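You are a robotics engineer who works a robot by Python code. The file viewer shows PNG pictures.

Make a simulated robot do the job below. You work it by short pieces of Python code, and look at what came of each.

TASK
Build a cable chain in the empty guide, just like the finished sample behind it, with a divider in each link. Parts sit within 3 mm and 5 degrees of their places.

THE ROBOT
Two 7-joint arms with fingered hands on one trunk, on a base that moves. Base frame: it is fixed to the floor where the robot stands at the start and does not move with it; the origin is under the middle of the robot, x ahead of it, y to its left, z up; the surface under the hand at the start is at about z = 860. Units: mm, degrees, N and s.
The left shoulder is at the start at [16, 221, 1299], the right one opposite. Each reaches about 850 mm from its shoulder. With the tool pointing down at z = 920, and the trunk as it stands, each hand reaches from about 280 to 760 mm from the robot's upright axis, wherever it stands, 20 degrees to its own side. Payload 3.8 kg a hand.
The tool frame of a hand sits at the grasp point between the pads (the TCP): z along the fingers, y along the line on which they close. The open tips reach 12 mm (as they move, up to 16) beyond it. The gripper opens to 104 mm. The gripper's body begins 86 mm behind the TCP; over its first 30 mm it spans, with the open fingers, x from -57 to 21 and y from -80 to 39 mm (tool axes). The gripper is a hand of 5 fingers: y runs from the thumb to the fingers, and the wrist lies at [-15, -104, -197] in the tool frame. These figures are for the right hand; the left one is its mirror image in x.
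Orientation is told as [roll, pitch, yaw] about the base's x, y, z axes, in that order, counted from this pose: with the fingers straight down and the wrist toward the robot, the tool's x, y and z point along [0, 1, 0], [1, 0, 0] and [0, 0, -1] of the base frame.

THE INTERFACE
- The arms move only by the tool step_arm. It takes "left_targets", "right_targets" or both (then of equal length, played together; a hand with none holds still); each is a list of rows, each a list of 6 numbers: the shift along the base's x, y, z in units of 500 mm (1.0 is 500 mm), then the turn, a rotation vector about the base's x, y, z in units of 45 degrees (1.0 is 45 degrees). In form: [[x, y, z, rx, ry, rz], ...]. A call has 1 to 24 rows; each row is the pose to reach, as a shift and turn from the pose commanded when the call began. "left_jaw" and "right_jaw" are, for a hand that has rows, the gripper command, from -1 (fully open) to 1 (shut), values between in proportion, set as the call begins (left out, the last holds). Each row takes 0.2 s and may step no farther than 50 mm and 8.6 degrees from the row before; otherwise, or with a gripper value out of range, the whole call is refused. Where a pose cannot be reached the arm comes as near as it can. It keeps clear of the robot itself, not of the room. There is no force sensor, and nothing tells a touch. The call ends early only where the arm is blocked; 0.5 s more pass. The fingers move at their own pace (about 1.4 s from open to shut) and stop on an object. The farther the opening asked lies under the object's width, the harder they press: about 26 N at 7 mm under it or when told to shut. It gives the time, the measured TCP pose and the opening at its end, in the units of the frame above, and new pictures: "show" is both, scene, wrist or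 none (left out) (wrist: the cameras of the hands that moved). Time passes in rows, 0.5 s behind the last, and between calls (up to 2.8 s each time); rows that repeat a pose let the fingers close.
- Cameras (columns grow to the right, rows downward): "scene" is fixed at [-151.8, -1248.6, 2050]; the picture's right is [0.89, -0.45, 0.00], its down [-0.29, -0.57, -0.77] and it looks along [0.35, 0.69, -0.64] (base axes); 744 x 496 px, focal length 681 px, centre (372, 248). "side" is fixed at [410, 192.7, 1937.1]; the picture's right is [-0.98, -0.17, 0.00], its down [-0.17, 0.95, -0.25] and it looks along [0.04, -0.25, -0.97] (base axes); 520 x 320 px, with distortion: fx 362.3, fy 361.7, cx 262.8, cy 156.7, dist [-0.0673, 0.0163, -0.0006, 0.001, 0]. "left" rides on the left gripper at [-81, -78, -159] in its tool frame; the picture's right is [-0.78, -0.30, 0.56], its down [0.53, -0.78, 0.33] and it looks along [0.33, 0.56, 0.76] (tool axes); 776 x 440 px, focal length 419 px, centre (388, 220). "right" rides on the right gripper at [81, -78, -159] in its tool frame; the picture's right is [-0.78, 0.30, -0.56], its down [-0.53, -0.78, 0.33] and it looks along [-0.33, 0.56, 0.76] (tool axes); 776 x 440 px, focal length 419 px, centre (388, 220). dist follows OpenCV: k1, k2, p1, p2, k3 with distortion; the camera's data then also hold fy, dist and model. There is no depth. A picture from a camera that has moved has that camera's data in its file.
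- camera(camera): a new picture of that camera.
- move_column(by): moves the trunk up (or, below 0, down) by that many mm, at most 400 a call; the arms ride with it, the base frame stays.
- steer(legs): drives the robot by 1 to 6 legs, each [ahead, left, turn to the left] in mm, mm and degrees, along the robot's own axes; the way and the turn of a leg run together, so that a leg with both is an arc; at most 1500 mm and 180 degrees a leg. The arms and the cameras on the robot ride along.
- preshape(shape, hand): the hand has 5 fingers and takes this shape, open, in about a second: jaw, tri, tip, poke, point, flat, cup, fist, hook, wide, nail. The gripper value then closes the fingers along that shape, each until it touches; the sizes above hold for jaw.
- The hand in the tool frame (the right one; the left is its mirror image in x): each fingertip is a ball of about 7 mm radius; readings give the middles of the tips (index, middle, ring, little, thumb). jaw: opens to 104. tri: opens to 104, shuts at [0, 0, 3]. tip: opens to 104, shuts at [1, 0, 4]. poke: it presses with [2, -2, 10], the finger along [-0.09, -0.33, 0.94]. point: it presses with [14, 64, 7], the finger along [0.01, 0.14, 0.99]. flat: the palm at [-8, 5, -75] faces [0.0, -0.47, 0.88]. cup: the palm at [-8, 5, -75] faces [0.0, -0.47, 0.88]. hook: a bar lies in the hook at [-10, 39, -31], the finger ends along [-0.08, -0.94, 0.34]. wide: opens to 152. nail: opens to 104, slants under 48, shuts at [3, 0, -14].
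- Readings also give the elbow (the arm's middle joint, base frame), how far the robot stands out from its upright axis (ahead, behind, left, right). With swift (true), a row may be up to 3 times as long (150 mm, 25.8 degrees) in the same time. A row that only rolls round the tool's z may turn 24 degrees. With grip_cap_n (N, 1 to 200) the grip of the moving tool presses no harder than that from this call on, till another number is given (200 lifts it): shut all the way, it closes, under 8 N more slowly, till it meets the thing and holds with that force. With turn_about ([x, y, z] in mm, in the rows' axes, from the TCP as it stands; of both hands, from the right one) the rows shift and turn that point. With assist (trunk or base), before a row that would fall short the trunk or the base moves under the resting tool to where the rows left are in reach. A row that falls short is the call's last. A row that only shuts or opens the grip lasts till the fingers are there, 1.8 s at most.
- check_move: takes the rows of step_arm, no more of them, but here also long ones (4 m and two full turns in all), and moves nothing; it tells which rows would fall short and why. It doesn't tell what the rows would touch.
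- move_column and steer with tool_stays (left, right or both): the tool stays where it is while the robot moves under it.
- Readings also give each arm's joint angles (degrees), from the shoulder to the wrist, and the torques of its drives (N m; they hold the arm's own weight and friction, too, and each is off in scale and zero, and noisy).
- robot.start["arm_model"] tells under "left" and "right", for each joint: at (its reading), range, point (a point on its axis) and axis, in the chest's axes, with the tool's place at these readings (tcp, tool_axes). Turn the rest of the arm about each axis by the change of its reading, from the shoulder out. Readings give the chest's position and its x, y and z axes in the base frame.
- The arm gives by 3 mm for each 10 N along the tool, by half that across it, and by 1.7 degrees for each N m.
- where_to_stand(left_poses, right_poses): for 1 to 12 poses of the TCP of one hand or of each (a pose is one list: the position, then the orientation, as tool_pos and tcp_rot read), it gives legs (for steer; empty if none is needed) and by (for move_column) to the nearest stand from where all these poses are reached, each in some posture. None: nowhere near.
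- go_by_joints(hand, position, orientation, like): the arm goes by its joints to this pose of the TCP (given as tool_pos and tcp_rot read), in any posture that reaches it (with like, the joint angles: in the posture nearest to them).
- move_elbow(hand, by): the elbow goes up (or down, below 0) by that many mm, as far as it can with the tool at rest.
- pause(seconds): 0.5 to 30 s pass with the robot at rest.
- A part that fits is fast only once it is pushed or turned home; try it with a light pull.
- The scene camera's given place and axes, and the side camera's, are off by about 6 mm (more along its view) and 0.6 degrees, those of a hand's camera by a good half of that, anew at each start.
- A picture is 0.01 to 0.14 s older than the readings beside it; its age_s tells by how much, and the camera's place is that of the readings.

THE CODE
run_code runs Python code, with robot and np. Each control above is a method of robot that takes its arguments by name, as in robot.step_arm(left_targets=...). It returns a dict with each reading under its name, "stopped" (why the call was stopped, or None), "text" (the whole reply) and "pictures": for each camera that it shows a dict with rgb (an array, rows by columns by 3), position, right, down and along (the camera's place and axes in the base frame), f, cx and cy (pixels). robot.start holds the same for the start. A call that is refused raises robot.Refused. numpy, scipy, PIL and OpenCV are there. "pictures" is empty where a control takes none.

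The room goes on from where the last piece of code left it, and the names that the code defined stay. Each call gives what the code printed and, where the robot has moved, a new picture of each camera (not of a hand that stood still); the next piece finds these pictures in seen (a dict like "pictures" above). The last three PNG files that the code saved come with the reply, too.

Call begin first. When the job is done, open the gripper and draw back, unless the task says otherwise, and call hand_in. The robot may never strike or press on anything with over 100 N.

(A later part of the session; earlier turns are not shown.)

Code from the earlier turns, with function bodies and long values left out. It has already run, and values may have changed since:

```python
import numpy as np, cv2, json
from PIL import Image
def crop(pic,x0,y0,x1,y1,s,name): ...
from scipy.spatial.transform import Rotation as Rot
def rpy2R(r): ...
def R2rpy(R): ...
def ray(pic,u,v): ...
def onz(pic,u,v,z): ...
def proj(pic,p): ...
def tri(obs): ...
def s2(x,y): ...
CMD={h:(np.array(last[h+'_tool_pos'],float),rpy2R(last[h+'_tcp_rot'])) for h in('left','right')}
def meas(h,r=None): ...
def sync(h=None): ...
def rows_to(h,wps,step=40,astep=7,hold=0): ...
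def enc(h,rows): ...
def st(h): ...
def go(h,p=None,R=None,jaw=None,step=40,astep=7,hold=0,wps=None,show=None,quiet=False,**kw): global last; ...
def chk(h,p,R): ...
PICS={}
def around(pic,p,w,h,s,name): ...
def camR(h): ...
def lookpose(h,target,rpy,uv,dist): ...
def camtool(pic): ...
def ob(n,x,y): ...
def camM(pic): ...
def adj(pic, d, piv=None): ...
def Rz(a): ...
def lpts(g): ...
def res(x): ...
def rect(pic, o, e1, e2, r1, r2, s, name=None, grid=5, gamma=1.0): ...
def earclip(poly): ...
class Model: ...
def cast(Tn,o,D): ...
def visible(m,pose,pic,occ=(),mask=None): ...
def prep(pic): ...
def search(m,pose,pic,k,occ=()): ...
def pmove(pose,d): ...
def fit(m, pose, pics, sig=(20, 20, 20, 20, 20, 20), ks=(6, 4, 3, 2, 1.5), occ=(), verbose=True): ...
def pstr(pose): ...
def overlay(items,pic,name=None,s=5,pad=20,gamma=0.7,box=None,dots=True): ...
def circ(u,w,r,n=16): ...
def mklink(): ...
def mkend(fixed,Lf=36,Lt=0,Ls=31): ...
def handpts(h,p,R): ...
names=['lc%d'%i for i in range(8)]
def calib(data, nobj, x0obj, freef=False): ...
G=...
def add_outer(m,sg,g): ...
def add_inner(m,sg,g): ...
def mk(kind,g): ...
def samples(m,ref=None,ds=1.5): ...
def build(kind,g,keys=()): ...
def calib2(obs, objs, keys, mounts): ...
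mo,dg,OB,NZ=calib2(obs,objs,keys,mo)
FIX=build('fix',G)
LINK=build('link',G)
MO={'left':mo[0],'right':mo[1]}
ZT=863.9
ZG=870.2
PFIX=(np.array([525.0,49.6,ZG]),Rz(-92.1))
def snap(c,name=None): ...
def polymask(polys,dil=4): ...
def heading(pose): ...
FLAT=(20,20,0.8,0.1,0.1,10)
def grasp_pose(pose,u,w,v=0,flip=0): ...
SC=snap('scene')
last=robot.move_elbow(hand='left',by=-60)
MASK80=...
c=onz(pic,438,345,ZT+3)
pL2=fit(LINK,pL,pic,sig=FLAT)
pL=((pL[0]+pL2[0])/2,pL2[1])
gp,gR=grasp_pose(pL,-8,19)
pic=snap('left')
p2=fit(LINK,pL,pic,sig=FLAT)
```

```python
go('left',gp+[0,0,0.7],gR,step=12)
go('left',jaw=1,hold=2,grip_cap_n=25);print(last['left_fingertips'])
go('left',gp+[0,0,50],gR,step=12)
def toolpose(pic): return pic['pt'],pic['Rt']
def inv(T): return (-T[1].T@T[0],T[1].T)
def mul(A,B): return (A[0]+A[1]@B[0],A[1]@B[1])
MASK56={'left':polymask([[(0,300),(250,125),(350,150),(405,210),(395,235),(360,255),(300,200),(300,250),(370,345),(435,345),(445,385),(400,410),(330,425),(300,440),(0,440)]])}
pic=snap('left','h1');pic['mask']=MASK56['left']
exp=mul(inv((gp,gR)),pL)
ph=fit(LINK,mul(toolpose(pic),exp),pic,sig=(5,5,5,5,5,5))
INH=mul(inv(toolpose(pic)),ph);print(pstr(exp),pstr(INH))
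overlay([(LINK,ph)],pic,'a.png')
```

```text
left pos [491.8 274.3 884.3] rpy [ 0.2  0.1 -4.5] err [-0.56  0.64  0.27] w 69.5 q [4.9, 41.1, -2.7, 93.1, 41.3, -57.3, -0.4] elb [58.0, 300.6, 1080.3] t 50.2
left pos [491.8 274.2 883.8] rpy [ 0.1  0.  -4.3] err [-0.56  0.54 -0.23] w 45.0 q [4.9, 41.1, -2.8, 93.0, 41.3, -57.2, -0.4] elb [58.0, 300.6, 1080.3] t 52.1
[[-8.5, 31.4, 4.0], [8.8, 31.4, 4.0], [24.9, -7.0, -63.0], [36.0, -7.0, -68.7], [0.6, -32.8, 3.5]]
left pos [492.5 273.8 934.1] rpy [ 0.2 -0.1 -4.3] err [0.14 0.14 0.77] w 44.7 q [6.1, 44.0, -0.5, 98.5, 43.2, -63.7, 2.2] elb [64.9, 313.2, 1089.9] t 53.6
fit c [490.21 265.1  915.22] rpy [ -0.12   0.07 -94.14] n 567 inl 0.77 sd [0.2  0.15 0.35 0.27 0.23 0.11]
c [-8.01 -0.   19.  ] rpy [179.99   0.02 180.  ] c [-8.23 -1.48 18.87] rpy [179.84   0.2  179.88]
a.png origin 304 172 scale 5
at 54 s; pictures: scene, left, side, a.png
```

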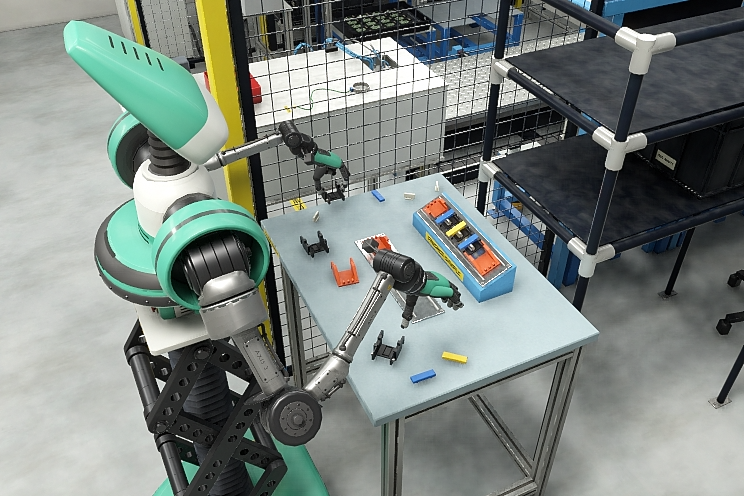

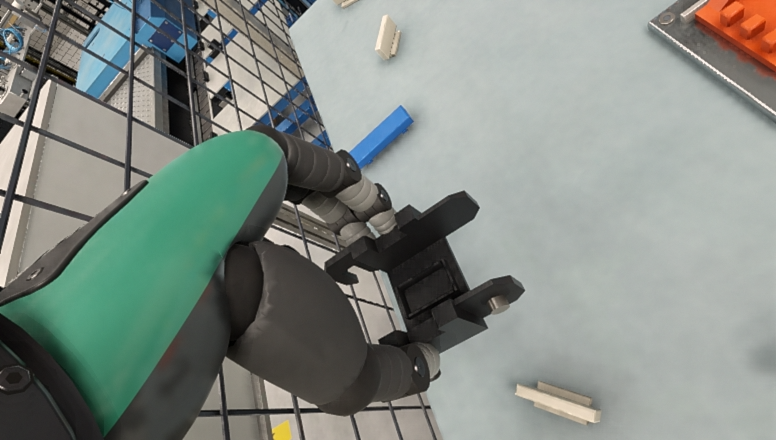

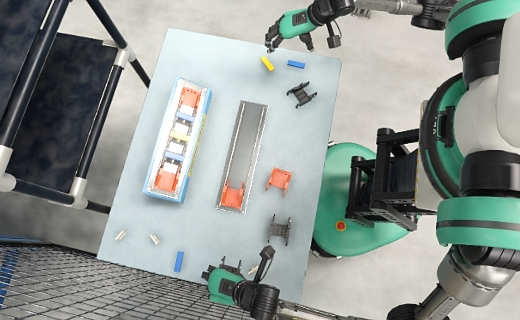

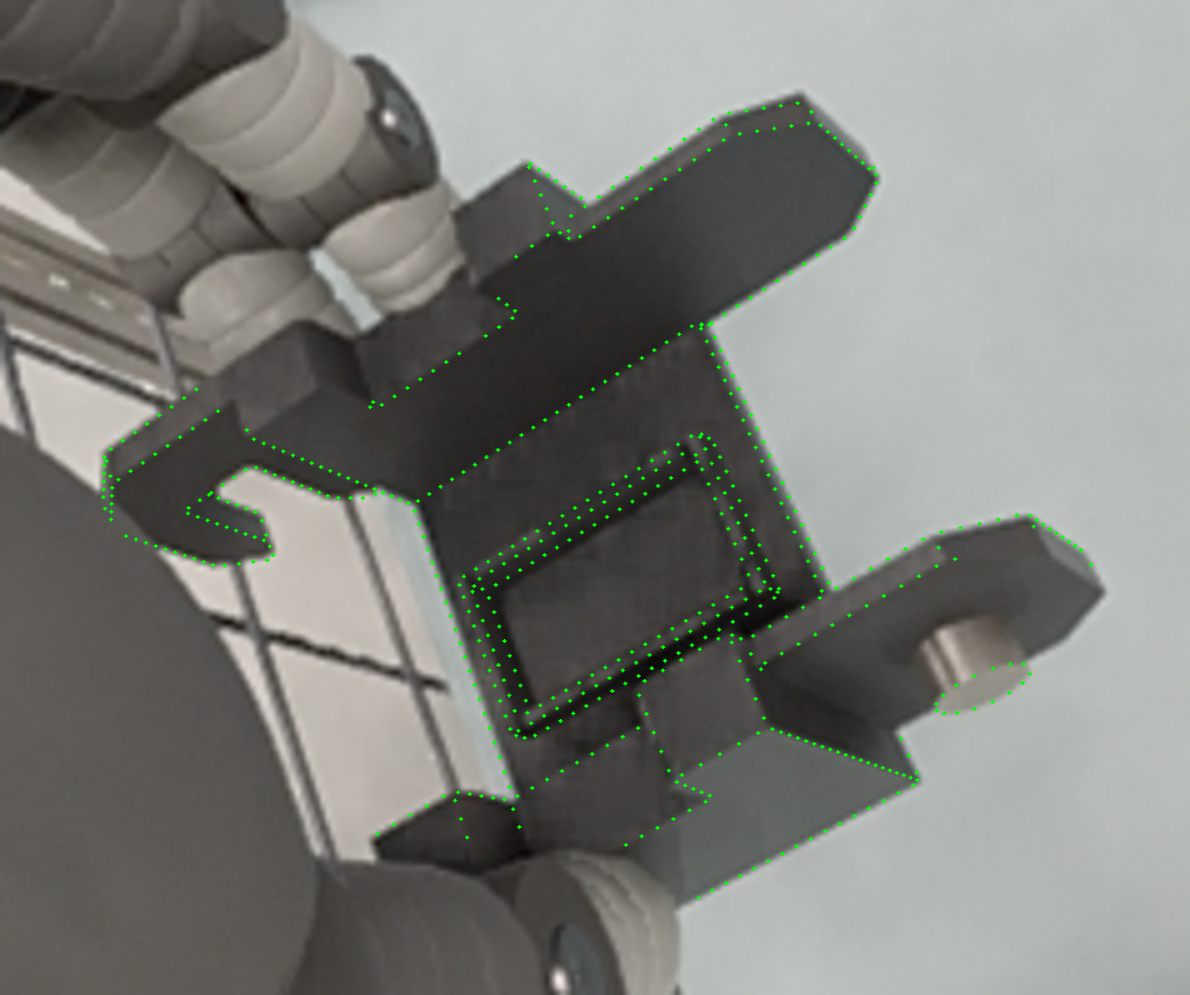

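```python
def slot(i): return (PFIX[0]+PFIX[1]@[60*i,0,0],PFIX[1])
def up(T,z): return (T[0]+[0,0,z],T[1])
T=mul(up(slot(1),36),inv(INH))
go('left',wps=[(CMD['left'][0]+[0,0,25],gR),(np.r_[T[0][:2],959],T[1]),T])
pic=snap('left','h2');pic['mask']=MASK56['left']
ph=fit(LINK,mul(toolpose(pic),INH),pic,sig=(2,2,2,1,1,1),ks=(3,2,1.5))
pfx=fit(FIX,PFIX,pic,sig=(3,3,1,.1,.1,.2),ks=(4,3,2,1.5),occ=[(LINK,ph)])
print('rel',pstr(mul(inv(pfx),ph)))
overlay([(LINK,ph),(FIX,pfx)],pic,'a.png')
```

```text
left pos [523.2  -1.4 925.8] rpy [ 0.4 -0.2 -2.2] err [-1.34  0.85  0.7 ] w 44.6 q [23.3, 17.8, -31.2, 98.9, 7.9, -76.1, 31.1] elb [145.9, 183.7, 1043.1] t 55.9
fit c [520.92 -10.81 906.16] rpy [  0.02   0.16 -91.25] n 583 inl 0.80 sd [0.2  0.15 0.34 0.23 0.24 0.11]
fit c [524.5   50.36 870.21] rpy [  0.    0.  -92.1] n 97 inl 0.86 sd [0.4  0.42 0.67 0.07 0.07 0.14]
rel c [61.25 -1.34 35.95] rpy [0.02 0.16 0.85]
a.png origin 305 171 scale 5
at 56 s; pictures: scene, left, side, a.png
```

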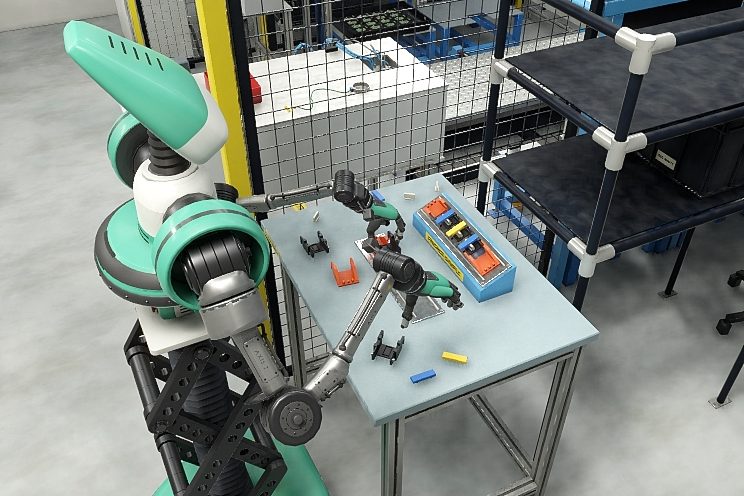

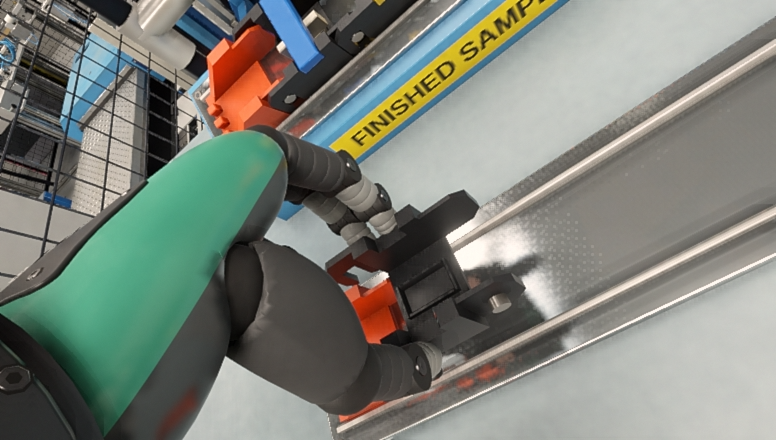

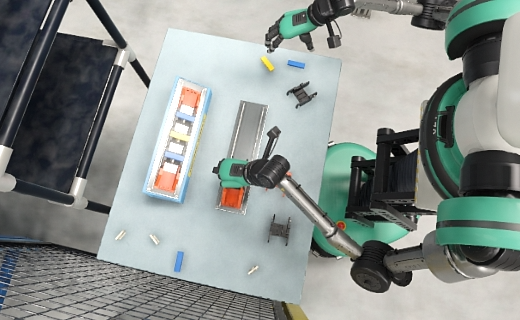

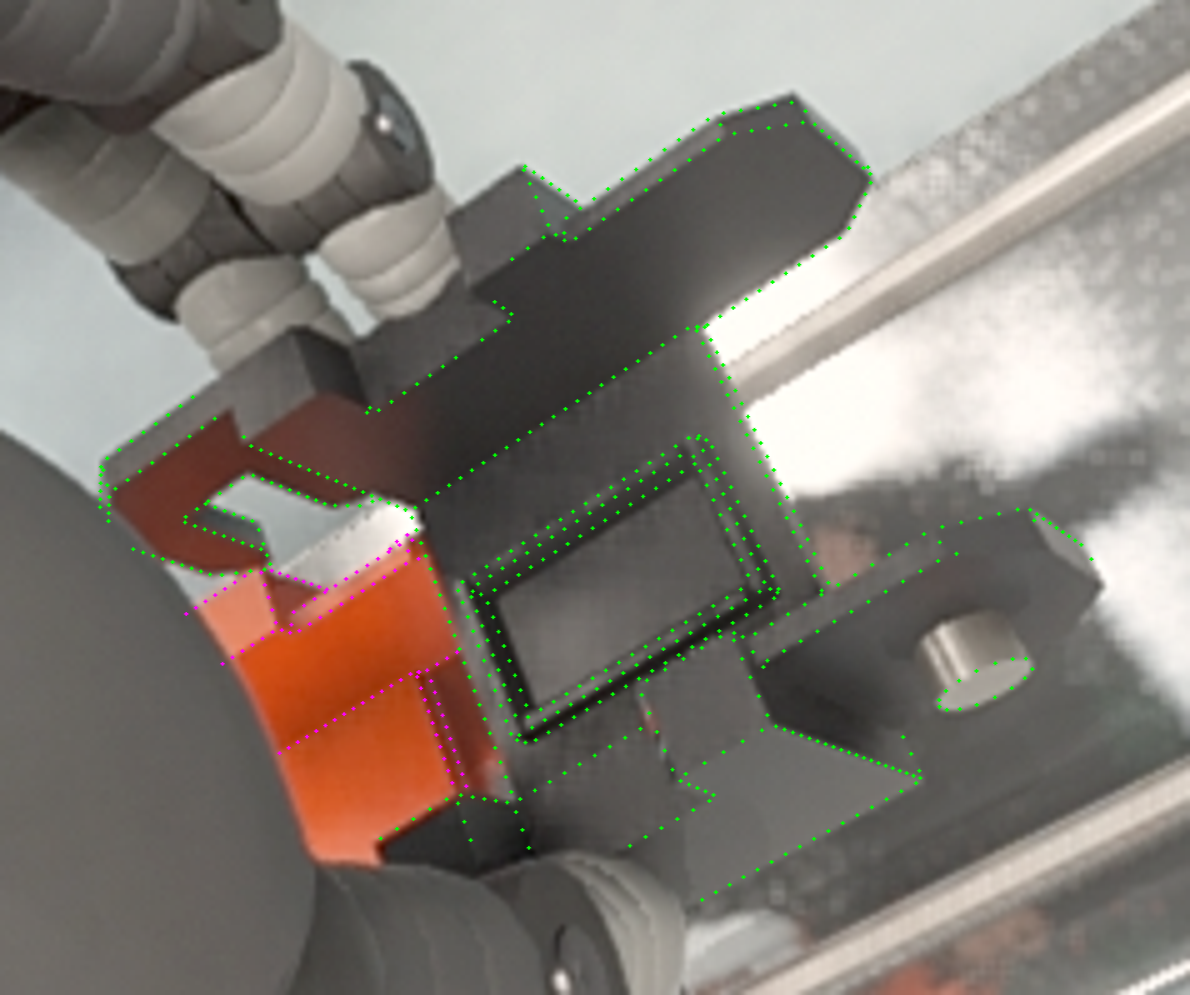

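```python
def correct(h,ph,Td,pic,**k):
    # move the tool so that the held part goes from ph to Td (both as seen in pic)
    Tt=toolpose(pic);D=Td[1]@ph[1].T
    new=Td[0]+D@(Tt[0]-ph[0])
    return go(h,CMD[h][0]+new-Tt[0],D@CMD[h][1],**k)
def look(h,m,ref,refpose,occ=(),name='a.png',mask=None,sigr=(3,3,1,.1,.1,.2),sigh=(2,2,2,1.5,1.5,1.5),ks=(4,3,2,1.5)):
    global INH
    pic=snap(h);pic['mask']=MASK56[h] if mask is None else mask
    ph=fit(m,mul(toolpose(pic),INH),pic,sig=sigh,ks=ks,occ=[(ref,refpose)]+list(occ))
    pr=fit(ref,refpose,pic,sig=sigr,ks=(4,3,2,1.5),occ=[(m,ph)]+list(occ))
    INH=mul(inv(toolpose(pic)),ph)
    print('rel',pstr(mul(inv(pr),ph)),'| inhand',pstr(INH))
    if name: overlay([(m,ph),(ref,pr)],pic,name)
    return pic,ph,pr
def rel(T,u,v,w): return (T[0]+T[1]@[u,v,w],T[1])
correct('left',ph,rel(pfx,60,0,29),pic,step=10)
pic,ph,pr=look('left',LINK,FIX,PFIX)
```

```text
left pos [523.9  -1.3 917.5] rpy [ 0.5 -0.2 -3.3] err [-2.16 -0.27 -0.62] w 44.6 q [23.0, 18.2, -31.1, 98.1, 8.6, -74.6, 30.0] elb [147.0, 185.1, 1045.3] t 56.6
fit c [520.94  -9.58 900.9 ] rpy [ -0.04   0.13 -92.21] n 578 inl 0.79 sd [0.2  0.15 0.34 0.24 0.24 0.11]
fit c [524.23  50.73 870.26] rpy [ -0.    -0.   -92.09] n 84 inl 0.90 sd [0.42 0.42 0.67 0.07 0.07 0.14]
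rel c [60.39 -1.09 30.64] rpy [-0.04  0.13 -0.11] | inhand c [-8.72 -1.53 18.9 ] rpy [179.82   0.27 179.04]
a.png origin 305 171 scale 5
at 57 s; pictures: scene, left, side, a.png
```

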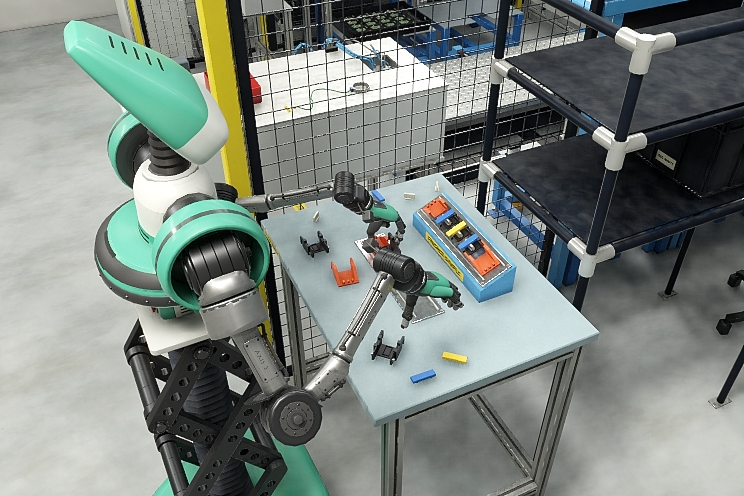

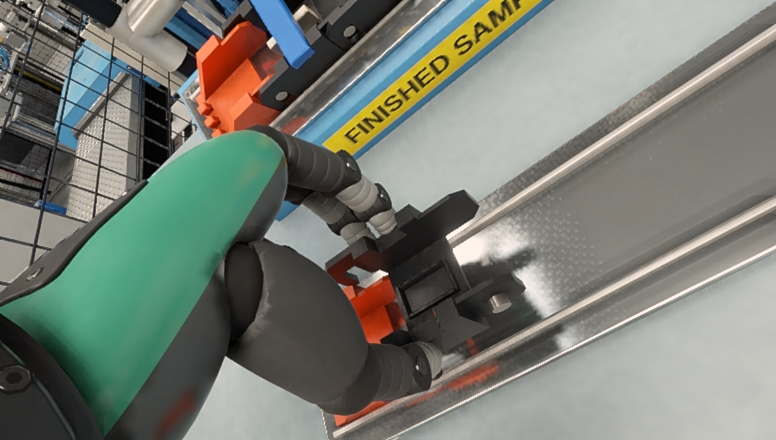

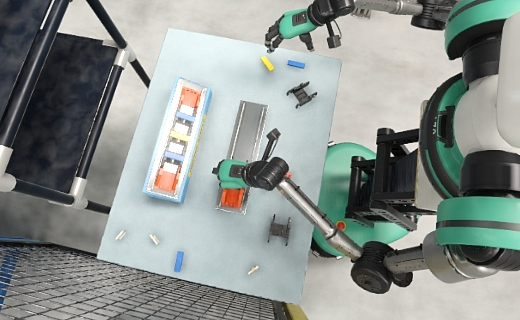

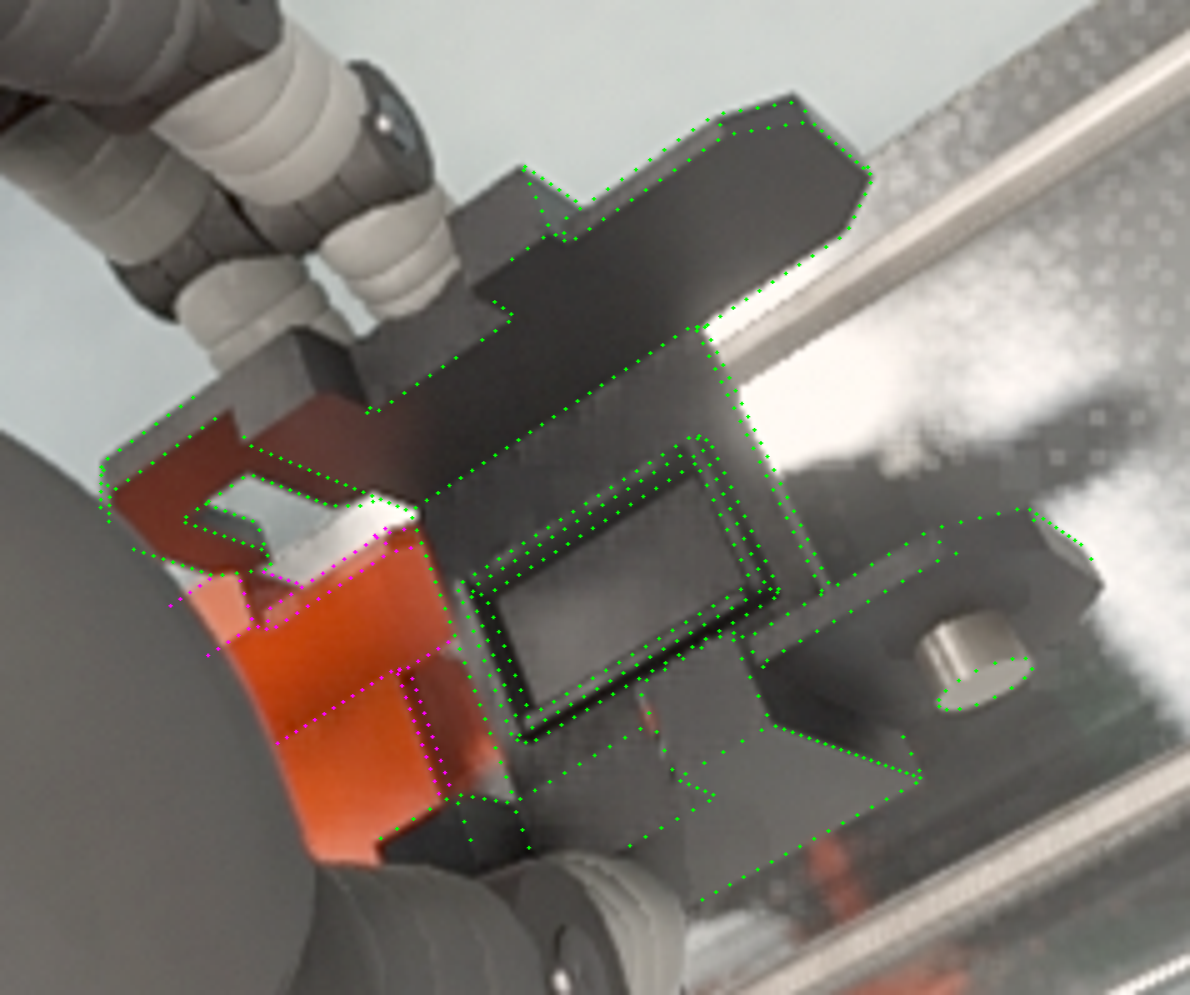

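```python
PA={n:adj(adj(PICS[n],MO['left' if n[0]=='l' else 'right']),NZ[n]) for n in NZ}
eu,ev,ew=PFIX[1].T
ims=[rect(PA[n],PFIX[0]+ew*z,ev,-eu,(-52,52),(-110,50),6,gamma=0.8) for n,z in(('lc6',4),('lc2',4))]
Image.fromarray(np.hstack(ims)).save('a.png')
ims=[rect(PA[n],PFIX[0]+ew*z,ev,-eu,(-52,52),(-110,50),6,gamma=0.8) for n,z in(('lc5',4),('lc0',4))]
Image.fromarray(np.hstack(ims)).save('b.png')
for n in('lc6','lc2','lc5','lc0'):print(n,PFIX[1].T@(PA[n]['position']-PFIX[0]))
```

```text
lc6 [-141.75  -26.87  257.45]
lc2 [-12.11 -53.35 274.81]
lc5 [-110.66  -92.97  256.58]
lc0 [  67.64 -135.67  257.6 ]
at 57 s; pictures: a.png, b.png
```

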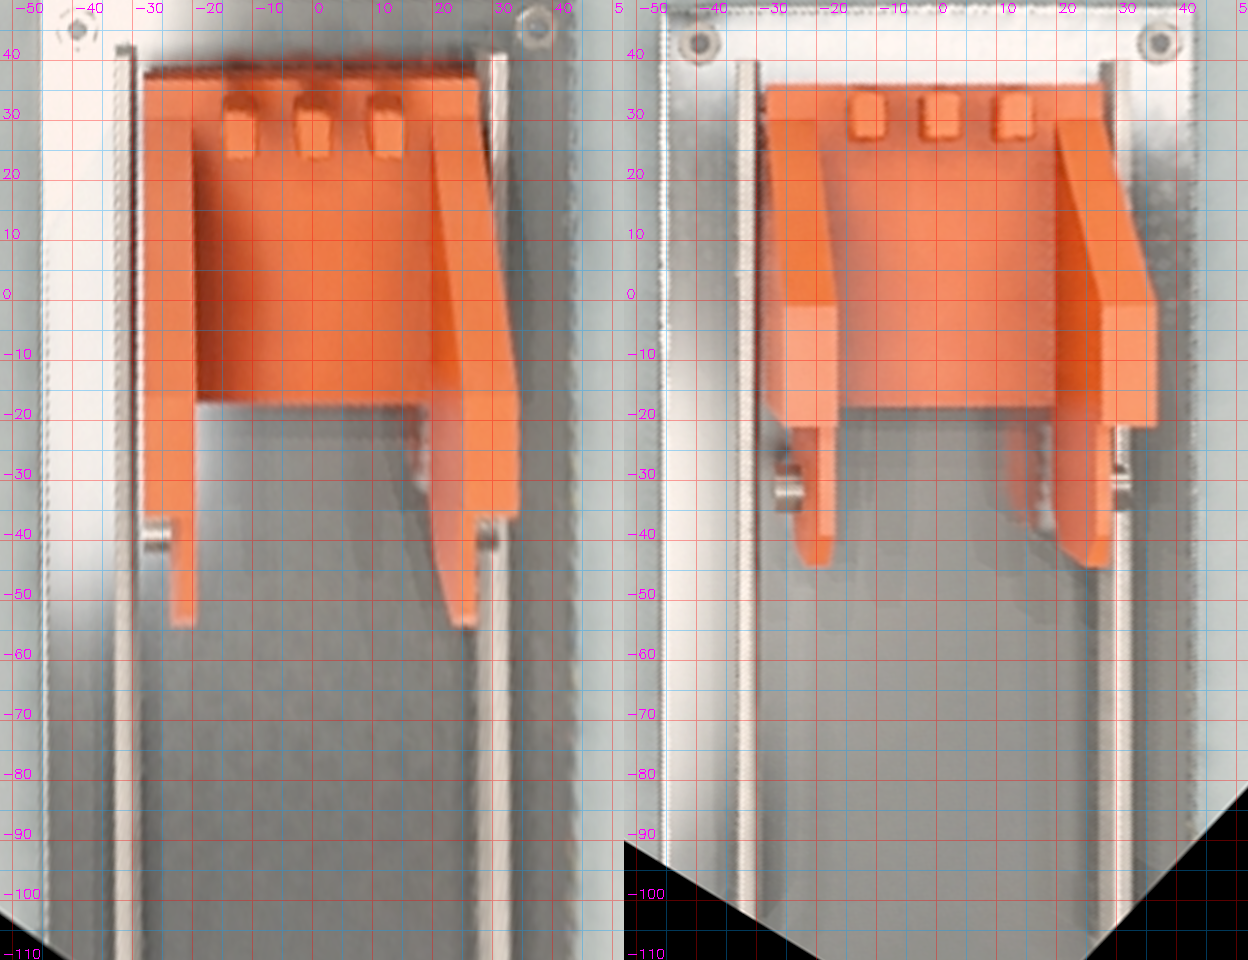

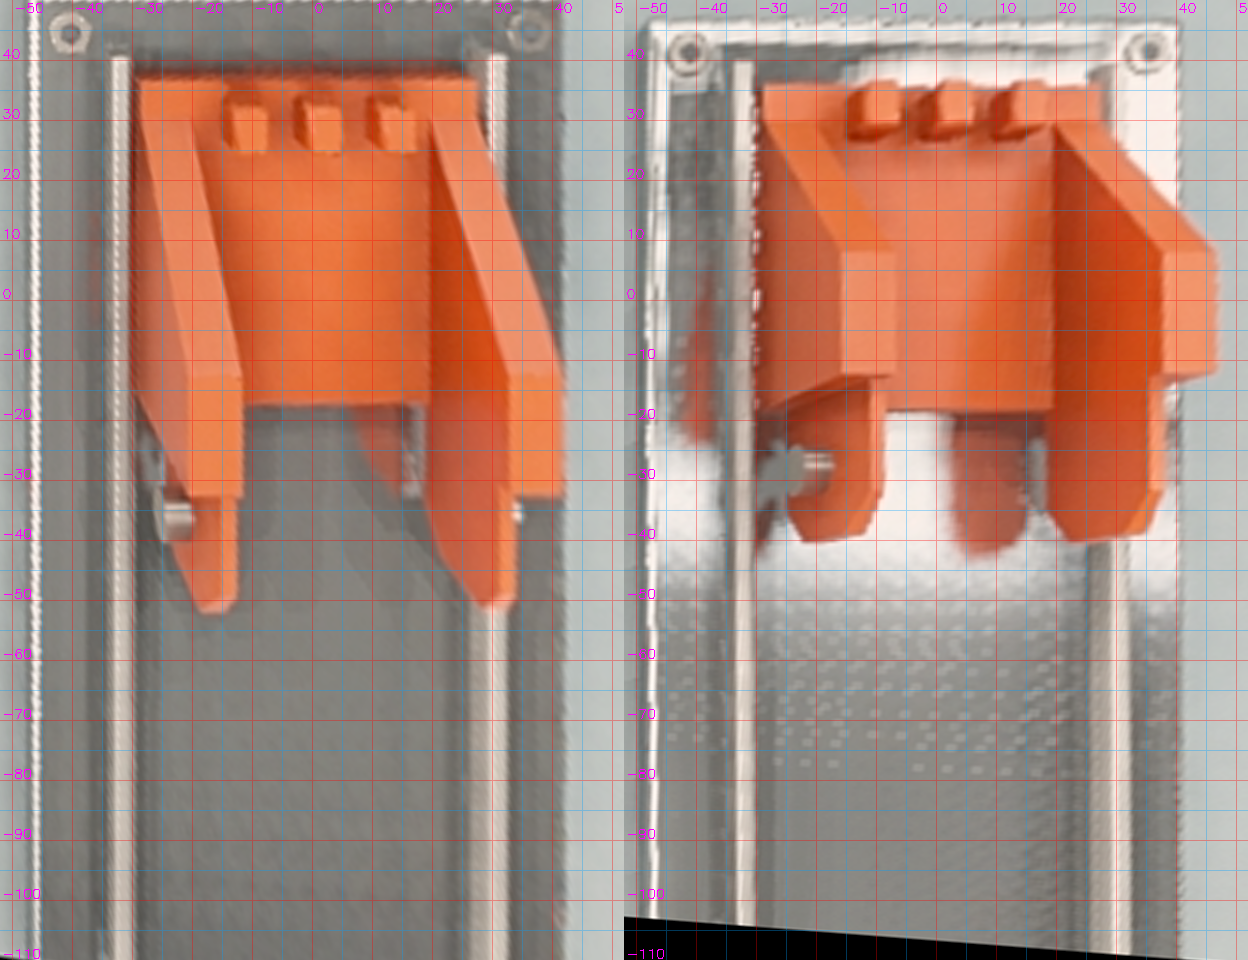

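```python
def addrails(m,u0=-39,u1=290,hz=3.0,a=29.9,b=32.9):
    for sg in(1,-1):
        m.box(u0,u1,*sorted((sg*a,sg*b)),0,hz,edges=False)
        for v in(a,b):m.E.append(([u0,sg*v,hz],[u1,sg*v,hz]))
    return m
def mkfixg():
    m=Model();g=G;L,H,F=18,30,3
    for sg in(1,-1):
        m.ext([(L,0),(-g['Lf'],0),(-g['Lf'],F),(-g['Ls'],F),(0,H),(L,H)],*sorted((sg*20,sg*28)));add_inner(m,sg,g)
    m.box(-g['Lf'],L,-20,20,0,F)
    return addrails(m).done()
FIXG=mkfixg();RAILS=addrails(Model()).done(3)
for n in names:
    p=fit(RAILS,PFIX,PA[n],sig=(3,.01,.01,.01,.01,1),ks=(2,1.5),occ=[(FIX.__class__ and build('link',G),(PFIX[0]+[0,0,-500],PFIX[1])),],verbose=False)
    print(n,pstr(mul(inv(PFIX),p)))
pr=fit(FIXG,PFIX,pic,sig=(3,3,3,.15,.15,.3),ks=(3,2,1.5),occ=[(LINK,ph)])
print('rel',pstr(mul(inv(pr),ph)))
overlay([(LINK,ph),(FIXG,pr)],pic,'a.png',box=(300,40,776,440))
```

```text
lc0 c [ 0.01 -0.2   0.  ] rpy [ 0.   -0.    0.18]
lc1 c [ 0.01 -0.18  0.  ] rpy [0.   0.   0.12]
lc2 c [-0.    0.02 -0.  ] rpy [-0.  0.  0.]
lc3 c [ 0.   -0.13  0.  ] rpy [0.   0.   0.08]
lc4 c [ 0.   -0.09  0.  ] rpy [ 0.   -0.    0.11]
lc5 c [ 0.   -0.04 -0.  ] rpy [-0.    0.    0.12]
lc6 c [ 0.01 -0.17  0.  ] rpy [ 0.  -0.   0.2]
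lc7 c [ 0.01 -0.16 -0.  ] rpy [-0.    0.    0.08]
fit c [523.65  50.26 871.05] rpy [ -0.    -0.01 -91.94] n 521 inl 0.77 sd [0.16 0.26 0.34 0.09 0.1  0.06]
rel c [59.9  -0.68 29.83] rpy [-0.04  0.14 -0.27]
a.png origin 300 40 scale 2.731
at 57 s; pictures: a.png
```

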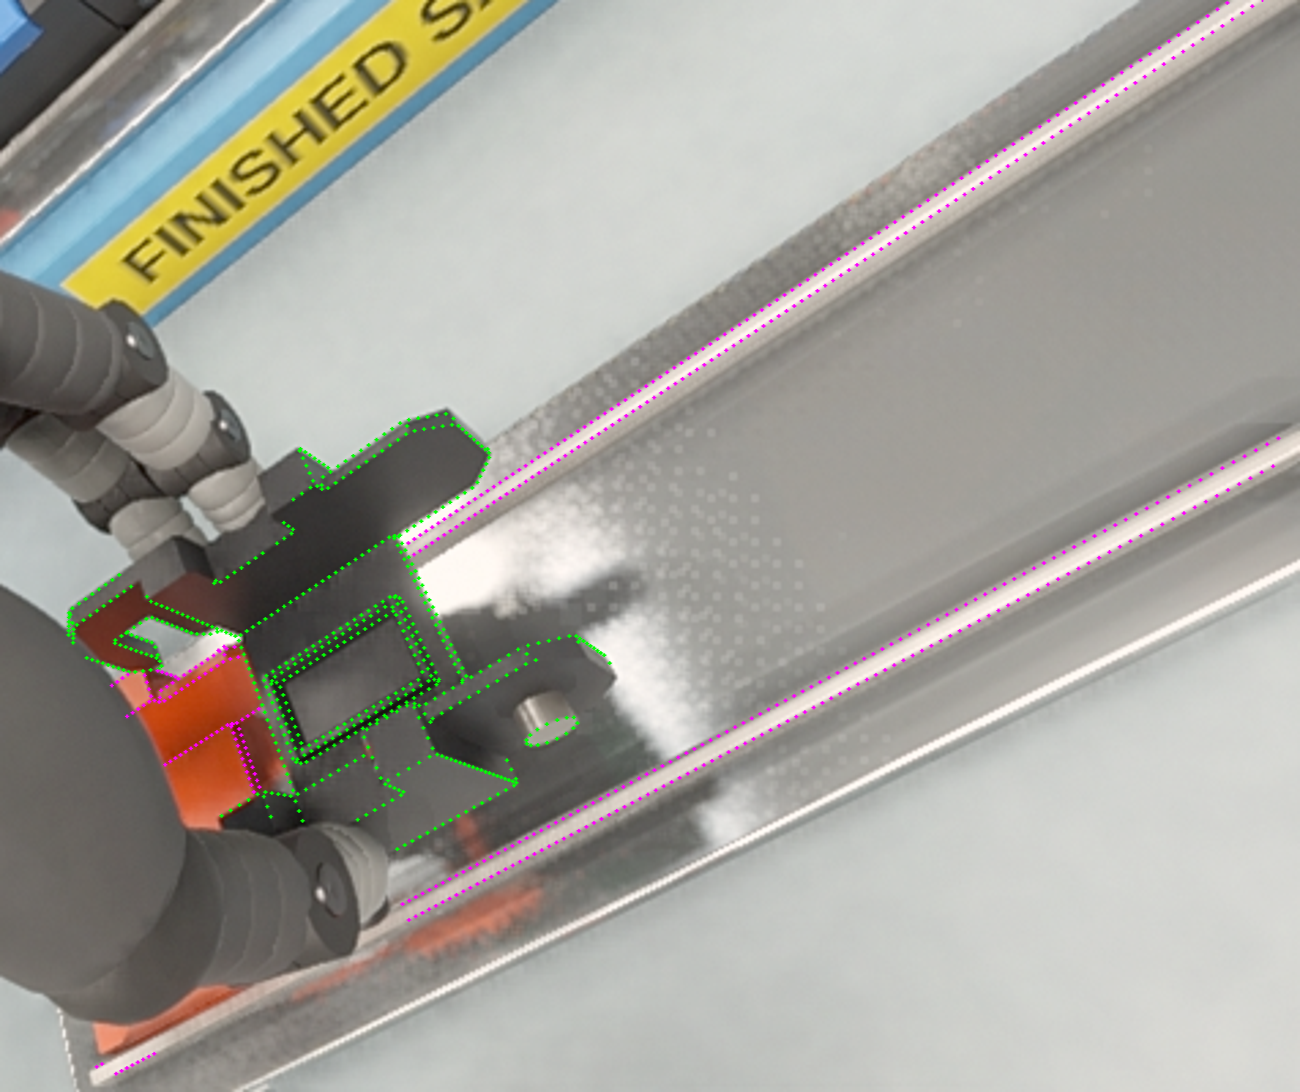

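```python
PFIX=(np.array([524.9,49.6,ZG]),Rz(-91.98))
SR=(3,3,2,.15,.15,.3)
correct('left',ph,rel(pr,60,0,29),pic,step=10)
go('left',CMD['left'][0]+[0,0,-11],step=4)
pic,ph,pr=look('left',LINK,FIXG,PFIX,sigr=SR,name=None)
overlay([(LINK,ph),(FIXG,pr)],pic,'a.png',box=(300,170,560,400))
```

```text
left pos [525.1  -1.9 917.2] rpy [-0.1  0.  -2.9] err [-1.59 -0.8  -0.07] w 44.6 q [23.1, 17.9, -31.0, 97.5, 8.7, -74.5, 30.3] elb [145.8, 182.1, 1044.5] t 57.1
left pos [526.2  -0.3 905.8] rpy [-0.1  0.1 -2.8] err [-0.49  0.8  -0.47] w 44.5 q [22.8, 17.7, -31.2, 96.0, 8.3, -72.9, 30.4] elb [142.5, 183.9, 1046.2] t 58.1
fit c [523.21 -10.39 888.64] rpy [ -0.54  -0.17 -91.39] n 567 inl 0.77 sd [0.2  0.14 0.34 0.24 0.23 0.11]
fit c [524.29  49.65 870.7 ] rpy [ -0.01   0.01 -91.96] n 479 inl 0.75 sd [0.16 0.26 0.34 0.09 0.1  0.06]
rel c [60.04  0.97 17.94] rpy [-0.54 -0.18  0.57] | inhand c [-8.71 -1.84 18.77] rpy [179.58   0.15 178.77]
a.png origin 300 170 scale 4.783
at 58 s; pictures: scene, left, side, a.png
```

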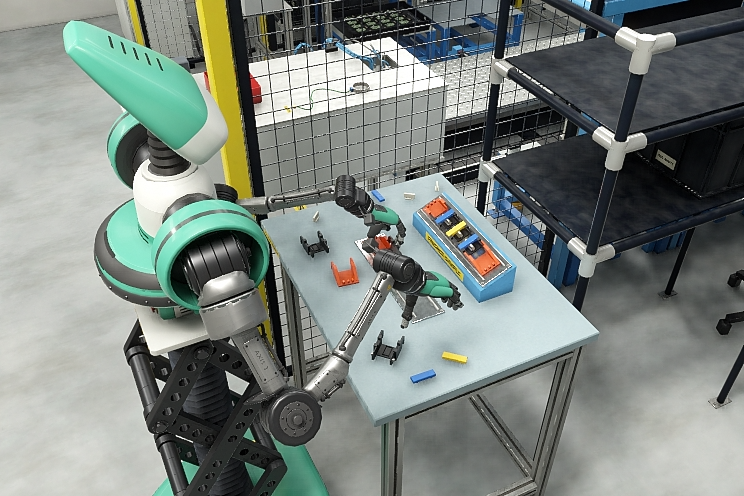

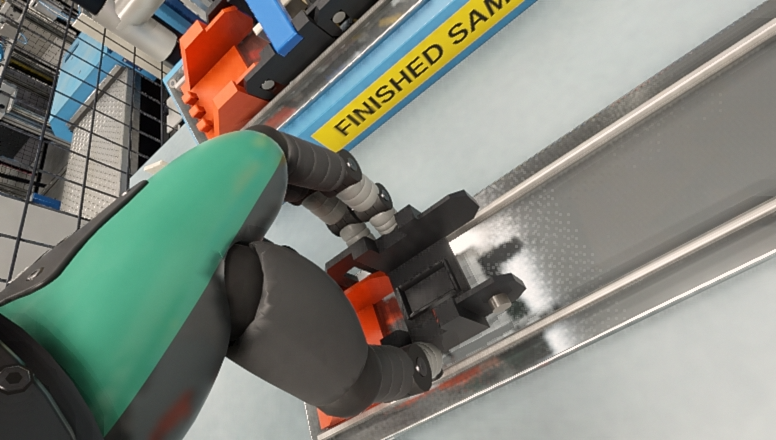

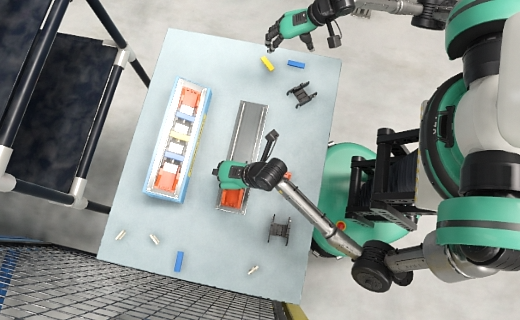

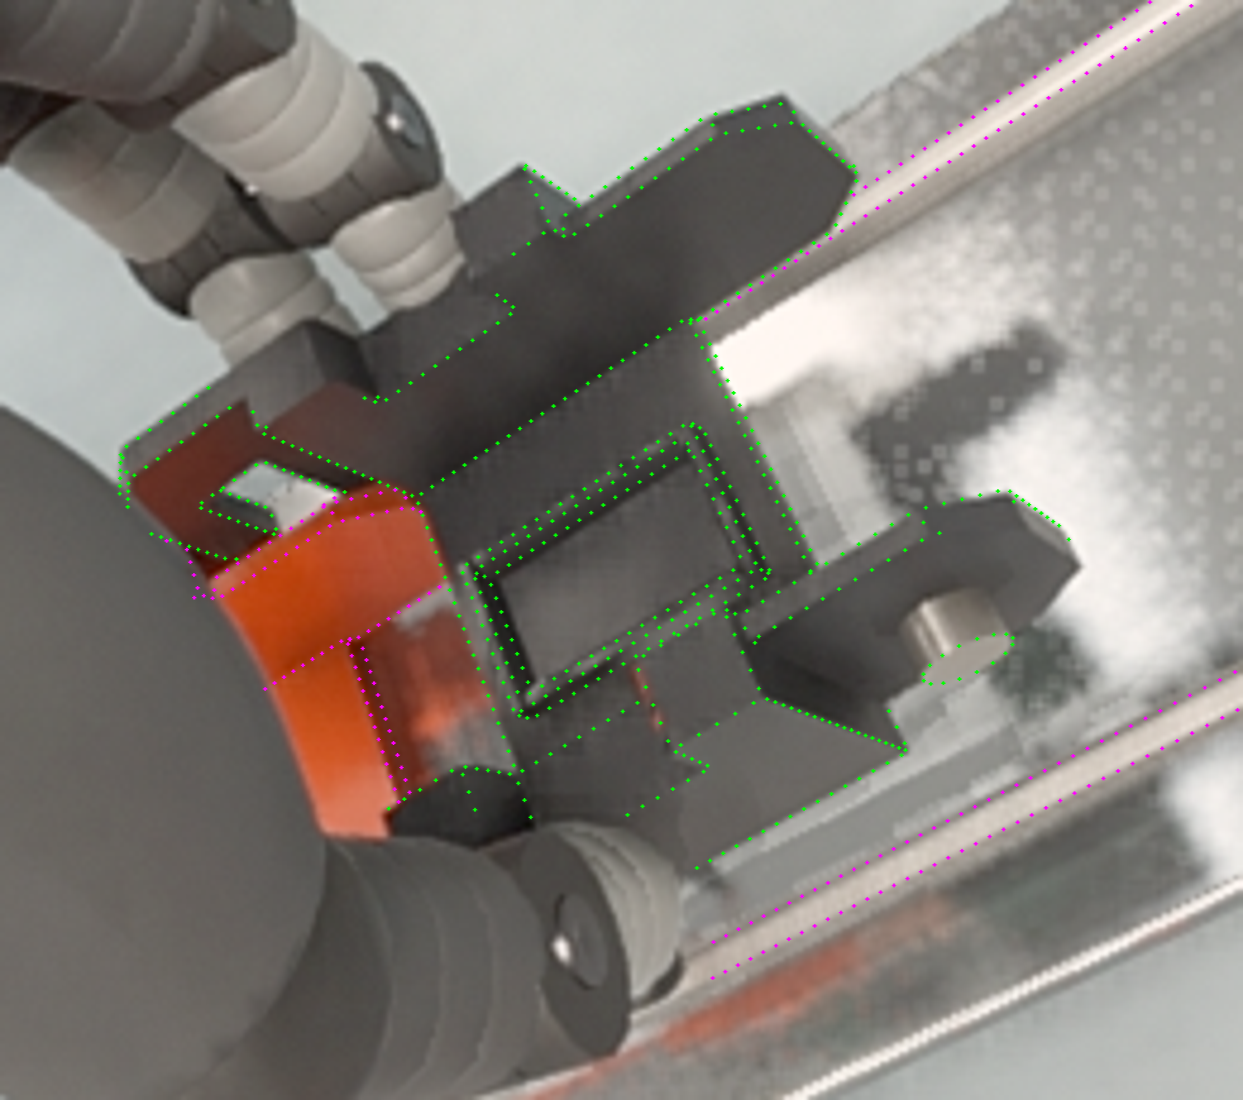

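```python
go('left',CMD['left'][0]+[-0.8,0,-9],Rz(-0.3)@CMD['left'][1],step=3)
pic,ph,pr=look('left',LINK,FIXG,PFIX,sigr=SR,name=None)
print(last['left_joint torques'])
go('left',CMD['left'][0]+[0,0,-7],step=3)
pic,ph,pr=look('left',LINK,FIXG,PFIX,sigr=SR,name=None)
print(last['left_joint torques'])
overlay([(LINK,ph),(FIXG,pr)],pic,'a.png',box=(300,170,560,400))
```

```text
left pos [525.5  -1.9 897.2] rpy [ 0.   0.2 -3.2] err [-0.39 -0.8  -0.07] w 44.3 q [22.2, 17.7, -31.5, 95.2, 8.2, -71.4, 30.2] elb [140.9, 183.2, 1043.6] t 59.2
fit c [523.59  -9.32 879.74] rpy [ -0.66   0.   -92.39] n 550 inl 0.79 sd [0.2  0.14 0.34 0.24 0.24 0.12]
fit c [525.54  50.77 870.81] rpy [ -0.01   0.01 -92.03] n 451 inl 0.78 sd [0.18 0.24 0.33 0.09 0.1  0.06]
rel c [60.12  0.18  8.94] rpy [-0.65 -0.01 -0.36] | inhand c [-8.48 -1.83 18.79] rpy [179.49  -0.06 179.21]
[11.5, -1.75, 3.48, 7.05, -0.62, 1.1, 0.21]
left pos [524.6   0.2 891.9] rpy [ 0.   0.1 -3. ] err [-1.29  1.3   1.63] w 44.4 q [21.9, 17.6, -31.6, 94.3, 7.8, -70.3, 30.3] elb [140.5, 184.0, 1043.3] t 60.2
fit c [522.05 -10.14 871.48] rpy [ -0.66  -0.08 -92.21] n 517 inl 0.74 sd [0.21 0.14 0.35 0.25 0.24 0.13]
fit c [524.04  49.68 869.65] rpy [ -0.02   0.03 -92.06] n 435 inl 0.78 sd [0.18 0.22 0.32 0.09 0.1  0.07]
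rel c [59.86  0.17  1.86] rpy [-0.64 -0.11 -0.15] | inhand c [-8.62 -1.72 18.76] rpy [179.56   0.1  179.09]
[11.43, -1.64, 3.62, 6.56, -0.63, 0.87, 0.15]
a.png origin 300 170 scale 4.783
at 60 s; pictures: scene, left, side, a.png
```

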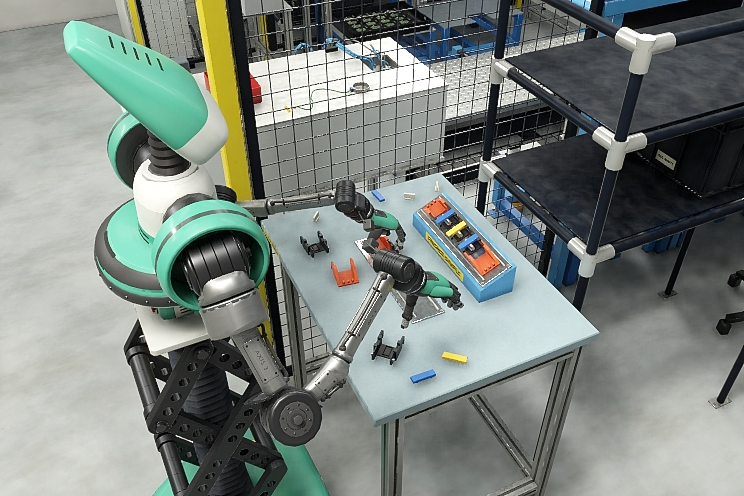

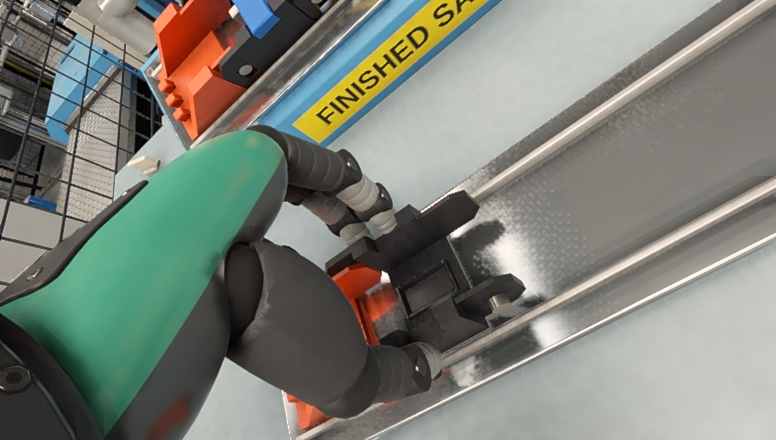

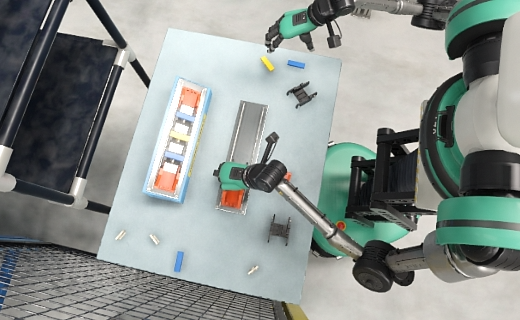

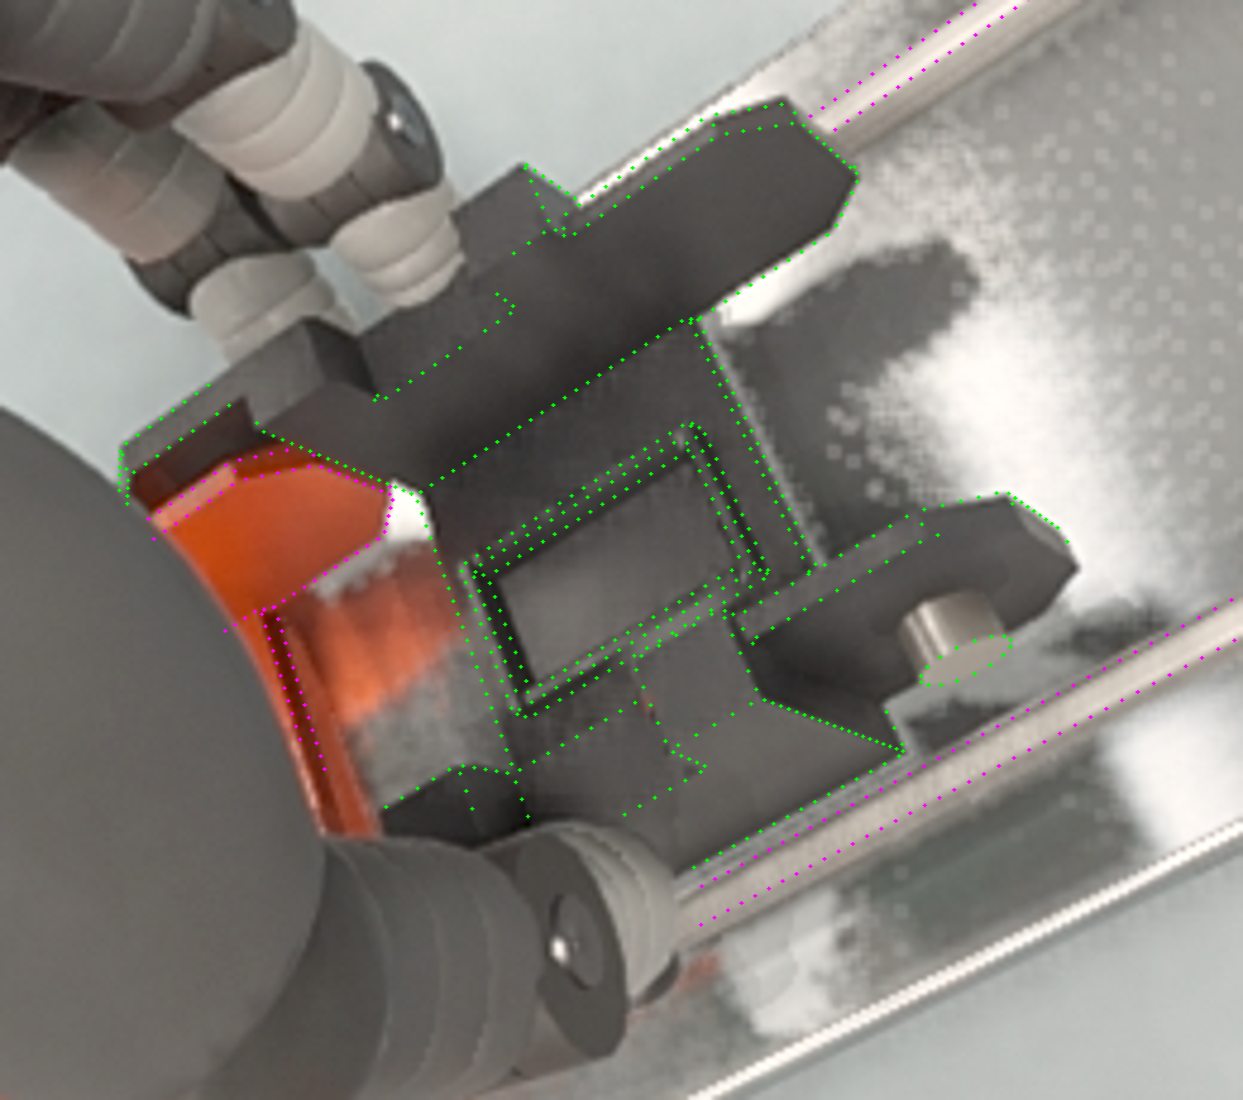

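```python
AM=robot.start['arm_model']
def fk(h,q,r=None):
    r=r or last;a=AM[h];pts=[np.array(p,float) for p in a['point']];ax=[np.array(x,float) for x in a['axis']];tcp=np.array(a['tcp'],float)
    for i in range(7):
        Rj=Rot.from_rotvec(ax[i]/np.linalg.norm(ax[i])*np.radians(q[i]-a['at'][i])).as_matrix()
        for j in range(i+1,7): pts[j]=pts[i]+Rj@(pts[j]-pts[i]);ax[j]=Rj@ax[j]
        tcp=pts[i]+Rj@(tcp-pts[i])
    C=np.array(r['chest axes']).T;c=np.array(r['chest position'])
    return [c+C@p for p in pts],[C@x for x in ax],c+C@tcp
def force(h,tau0):
    pts,ax,tcp=fk(h,last[h+'_joint angles'])
    J=np.array([np.cross(a,(tcp-p)/1000) for p,a in zip(pts,ax)])
    dt=np.array(last[h+'_joint torques'])-tau0
    return np.linalg.lstsq(J,dt,rcond=None)[0]   # force the hand puts on the thing
def tau(h): return np.array(last[h+'_joint torques'])
t0=tau('left')
for i in range(4):
    go('left',CMD['left'][0]+[0,0,-2],step=2,quiet=True)
    print(CMD['left'][0],meas('left')[0],'F',force('left',t0))
    pic,ph,pr=look('left',LINK,FIXG,PFIX,sigr=SR,name=None)
overlay([(LINK,ph),(FIXG,pr)],pic,'a.png',box=(300,170,560,400))
```

```text
[525.89  -1.1  888.27] [523.7  -0.7 888.6] F [-0.08  2.07  0.27]
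fit c [523.22 -10.35 870.94] rpy [ -0.53  -0.32 -92.34] n 518 inl 0.75 sd [0.23 0.15 0.37 0.25 0.25 0.14]
fit c [525.05  49.46 870.79] rpy [ -0.01   0.01 -92.  ] n 427 inl 0.76 sd [0.19 0.23 0.32 0.09 0.1  0.07]
rel c [59.84  0.26  0.17] rpy [-0.52 -0.33 -0.34] | inhand c [-8.52 -1.69 18.9 ] rpy [179.64   0.22 179.21]
[525.89  -1.1  886.27] [523.7  -0.8 888.4] F [ 0.3   0.09 -3.23]
fit c [523.16 -10.36 870.94] rpy [ -0.38  -0.38 -92.29] n 514 inl 0.76 sd [0.22 0.15 0.36 0.26 0.25 0.14]
fit c [524.99  49.48 870.83] rpy [ -0.01   0.01 -92.  ] n 423 inl 0.76 sd [0.19 0.23 0.32 0.09 0.1  0.07]
rel c [59.87  0.25  0.12] rpy [-0.37 -0.4  -0.29] | inhand c [-8.52 -1.81 18.68] rpy [179.68   0.32 179.22]
[525.89  -1.1  884.27] [523.8  -0.7 888.1] F [ 1.87  0.59 -5.83]
fit c [523.08 -10.62 870.91] rpy [ -0.28  -0.37 -92.33] n 518 inl 0.75 sd [0.22 0.14 0.36 0.25 0.24 0.14]
fit c [524.93  49.16 870.83] rpy [ -0.01   0.02 -92.06] n 424 inl 0.76 sd [0.19 0.23 0.32 0.09 0.1  0.07]
rel c [59.81  0.3   0.1 ] rpy [-0.27 -0.39 -0.27] | inhand c [-8.56 -1.95 18.37] rpy [179.57   0.19 179.15]
[525.89  -1.1  882.27] [525.   -1.5 887.8] F [ 2.6   0.32 -8.27]
fit c [523.18 -10.67 870.97] rpy [ -0.34  -0.33 -92.25] n 510 inl 0.75 sd [0.22 0.14 0.35 0.25 0.23 0.14]
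fit c [525.02  49.05 870.84] rpy [ -0.01   0.01 -92.05] n 424 inl 0.75 sd [0.19 0.23 0.32 0.09 0.1  0.07]
rel c [59.74  0.3   0.15] rpy [-0.33 -0.34 -0.2 ] | inhand c [-8.55 -2.13 18.17] rpy [179.52   0.13 179.08]
a.png origin 300 170 scale 4.783
at 62 s; pictures: scene, side, a.png
```

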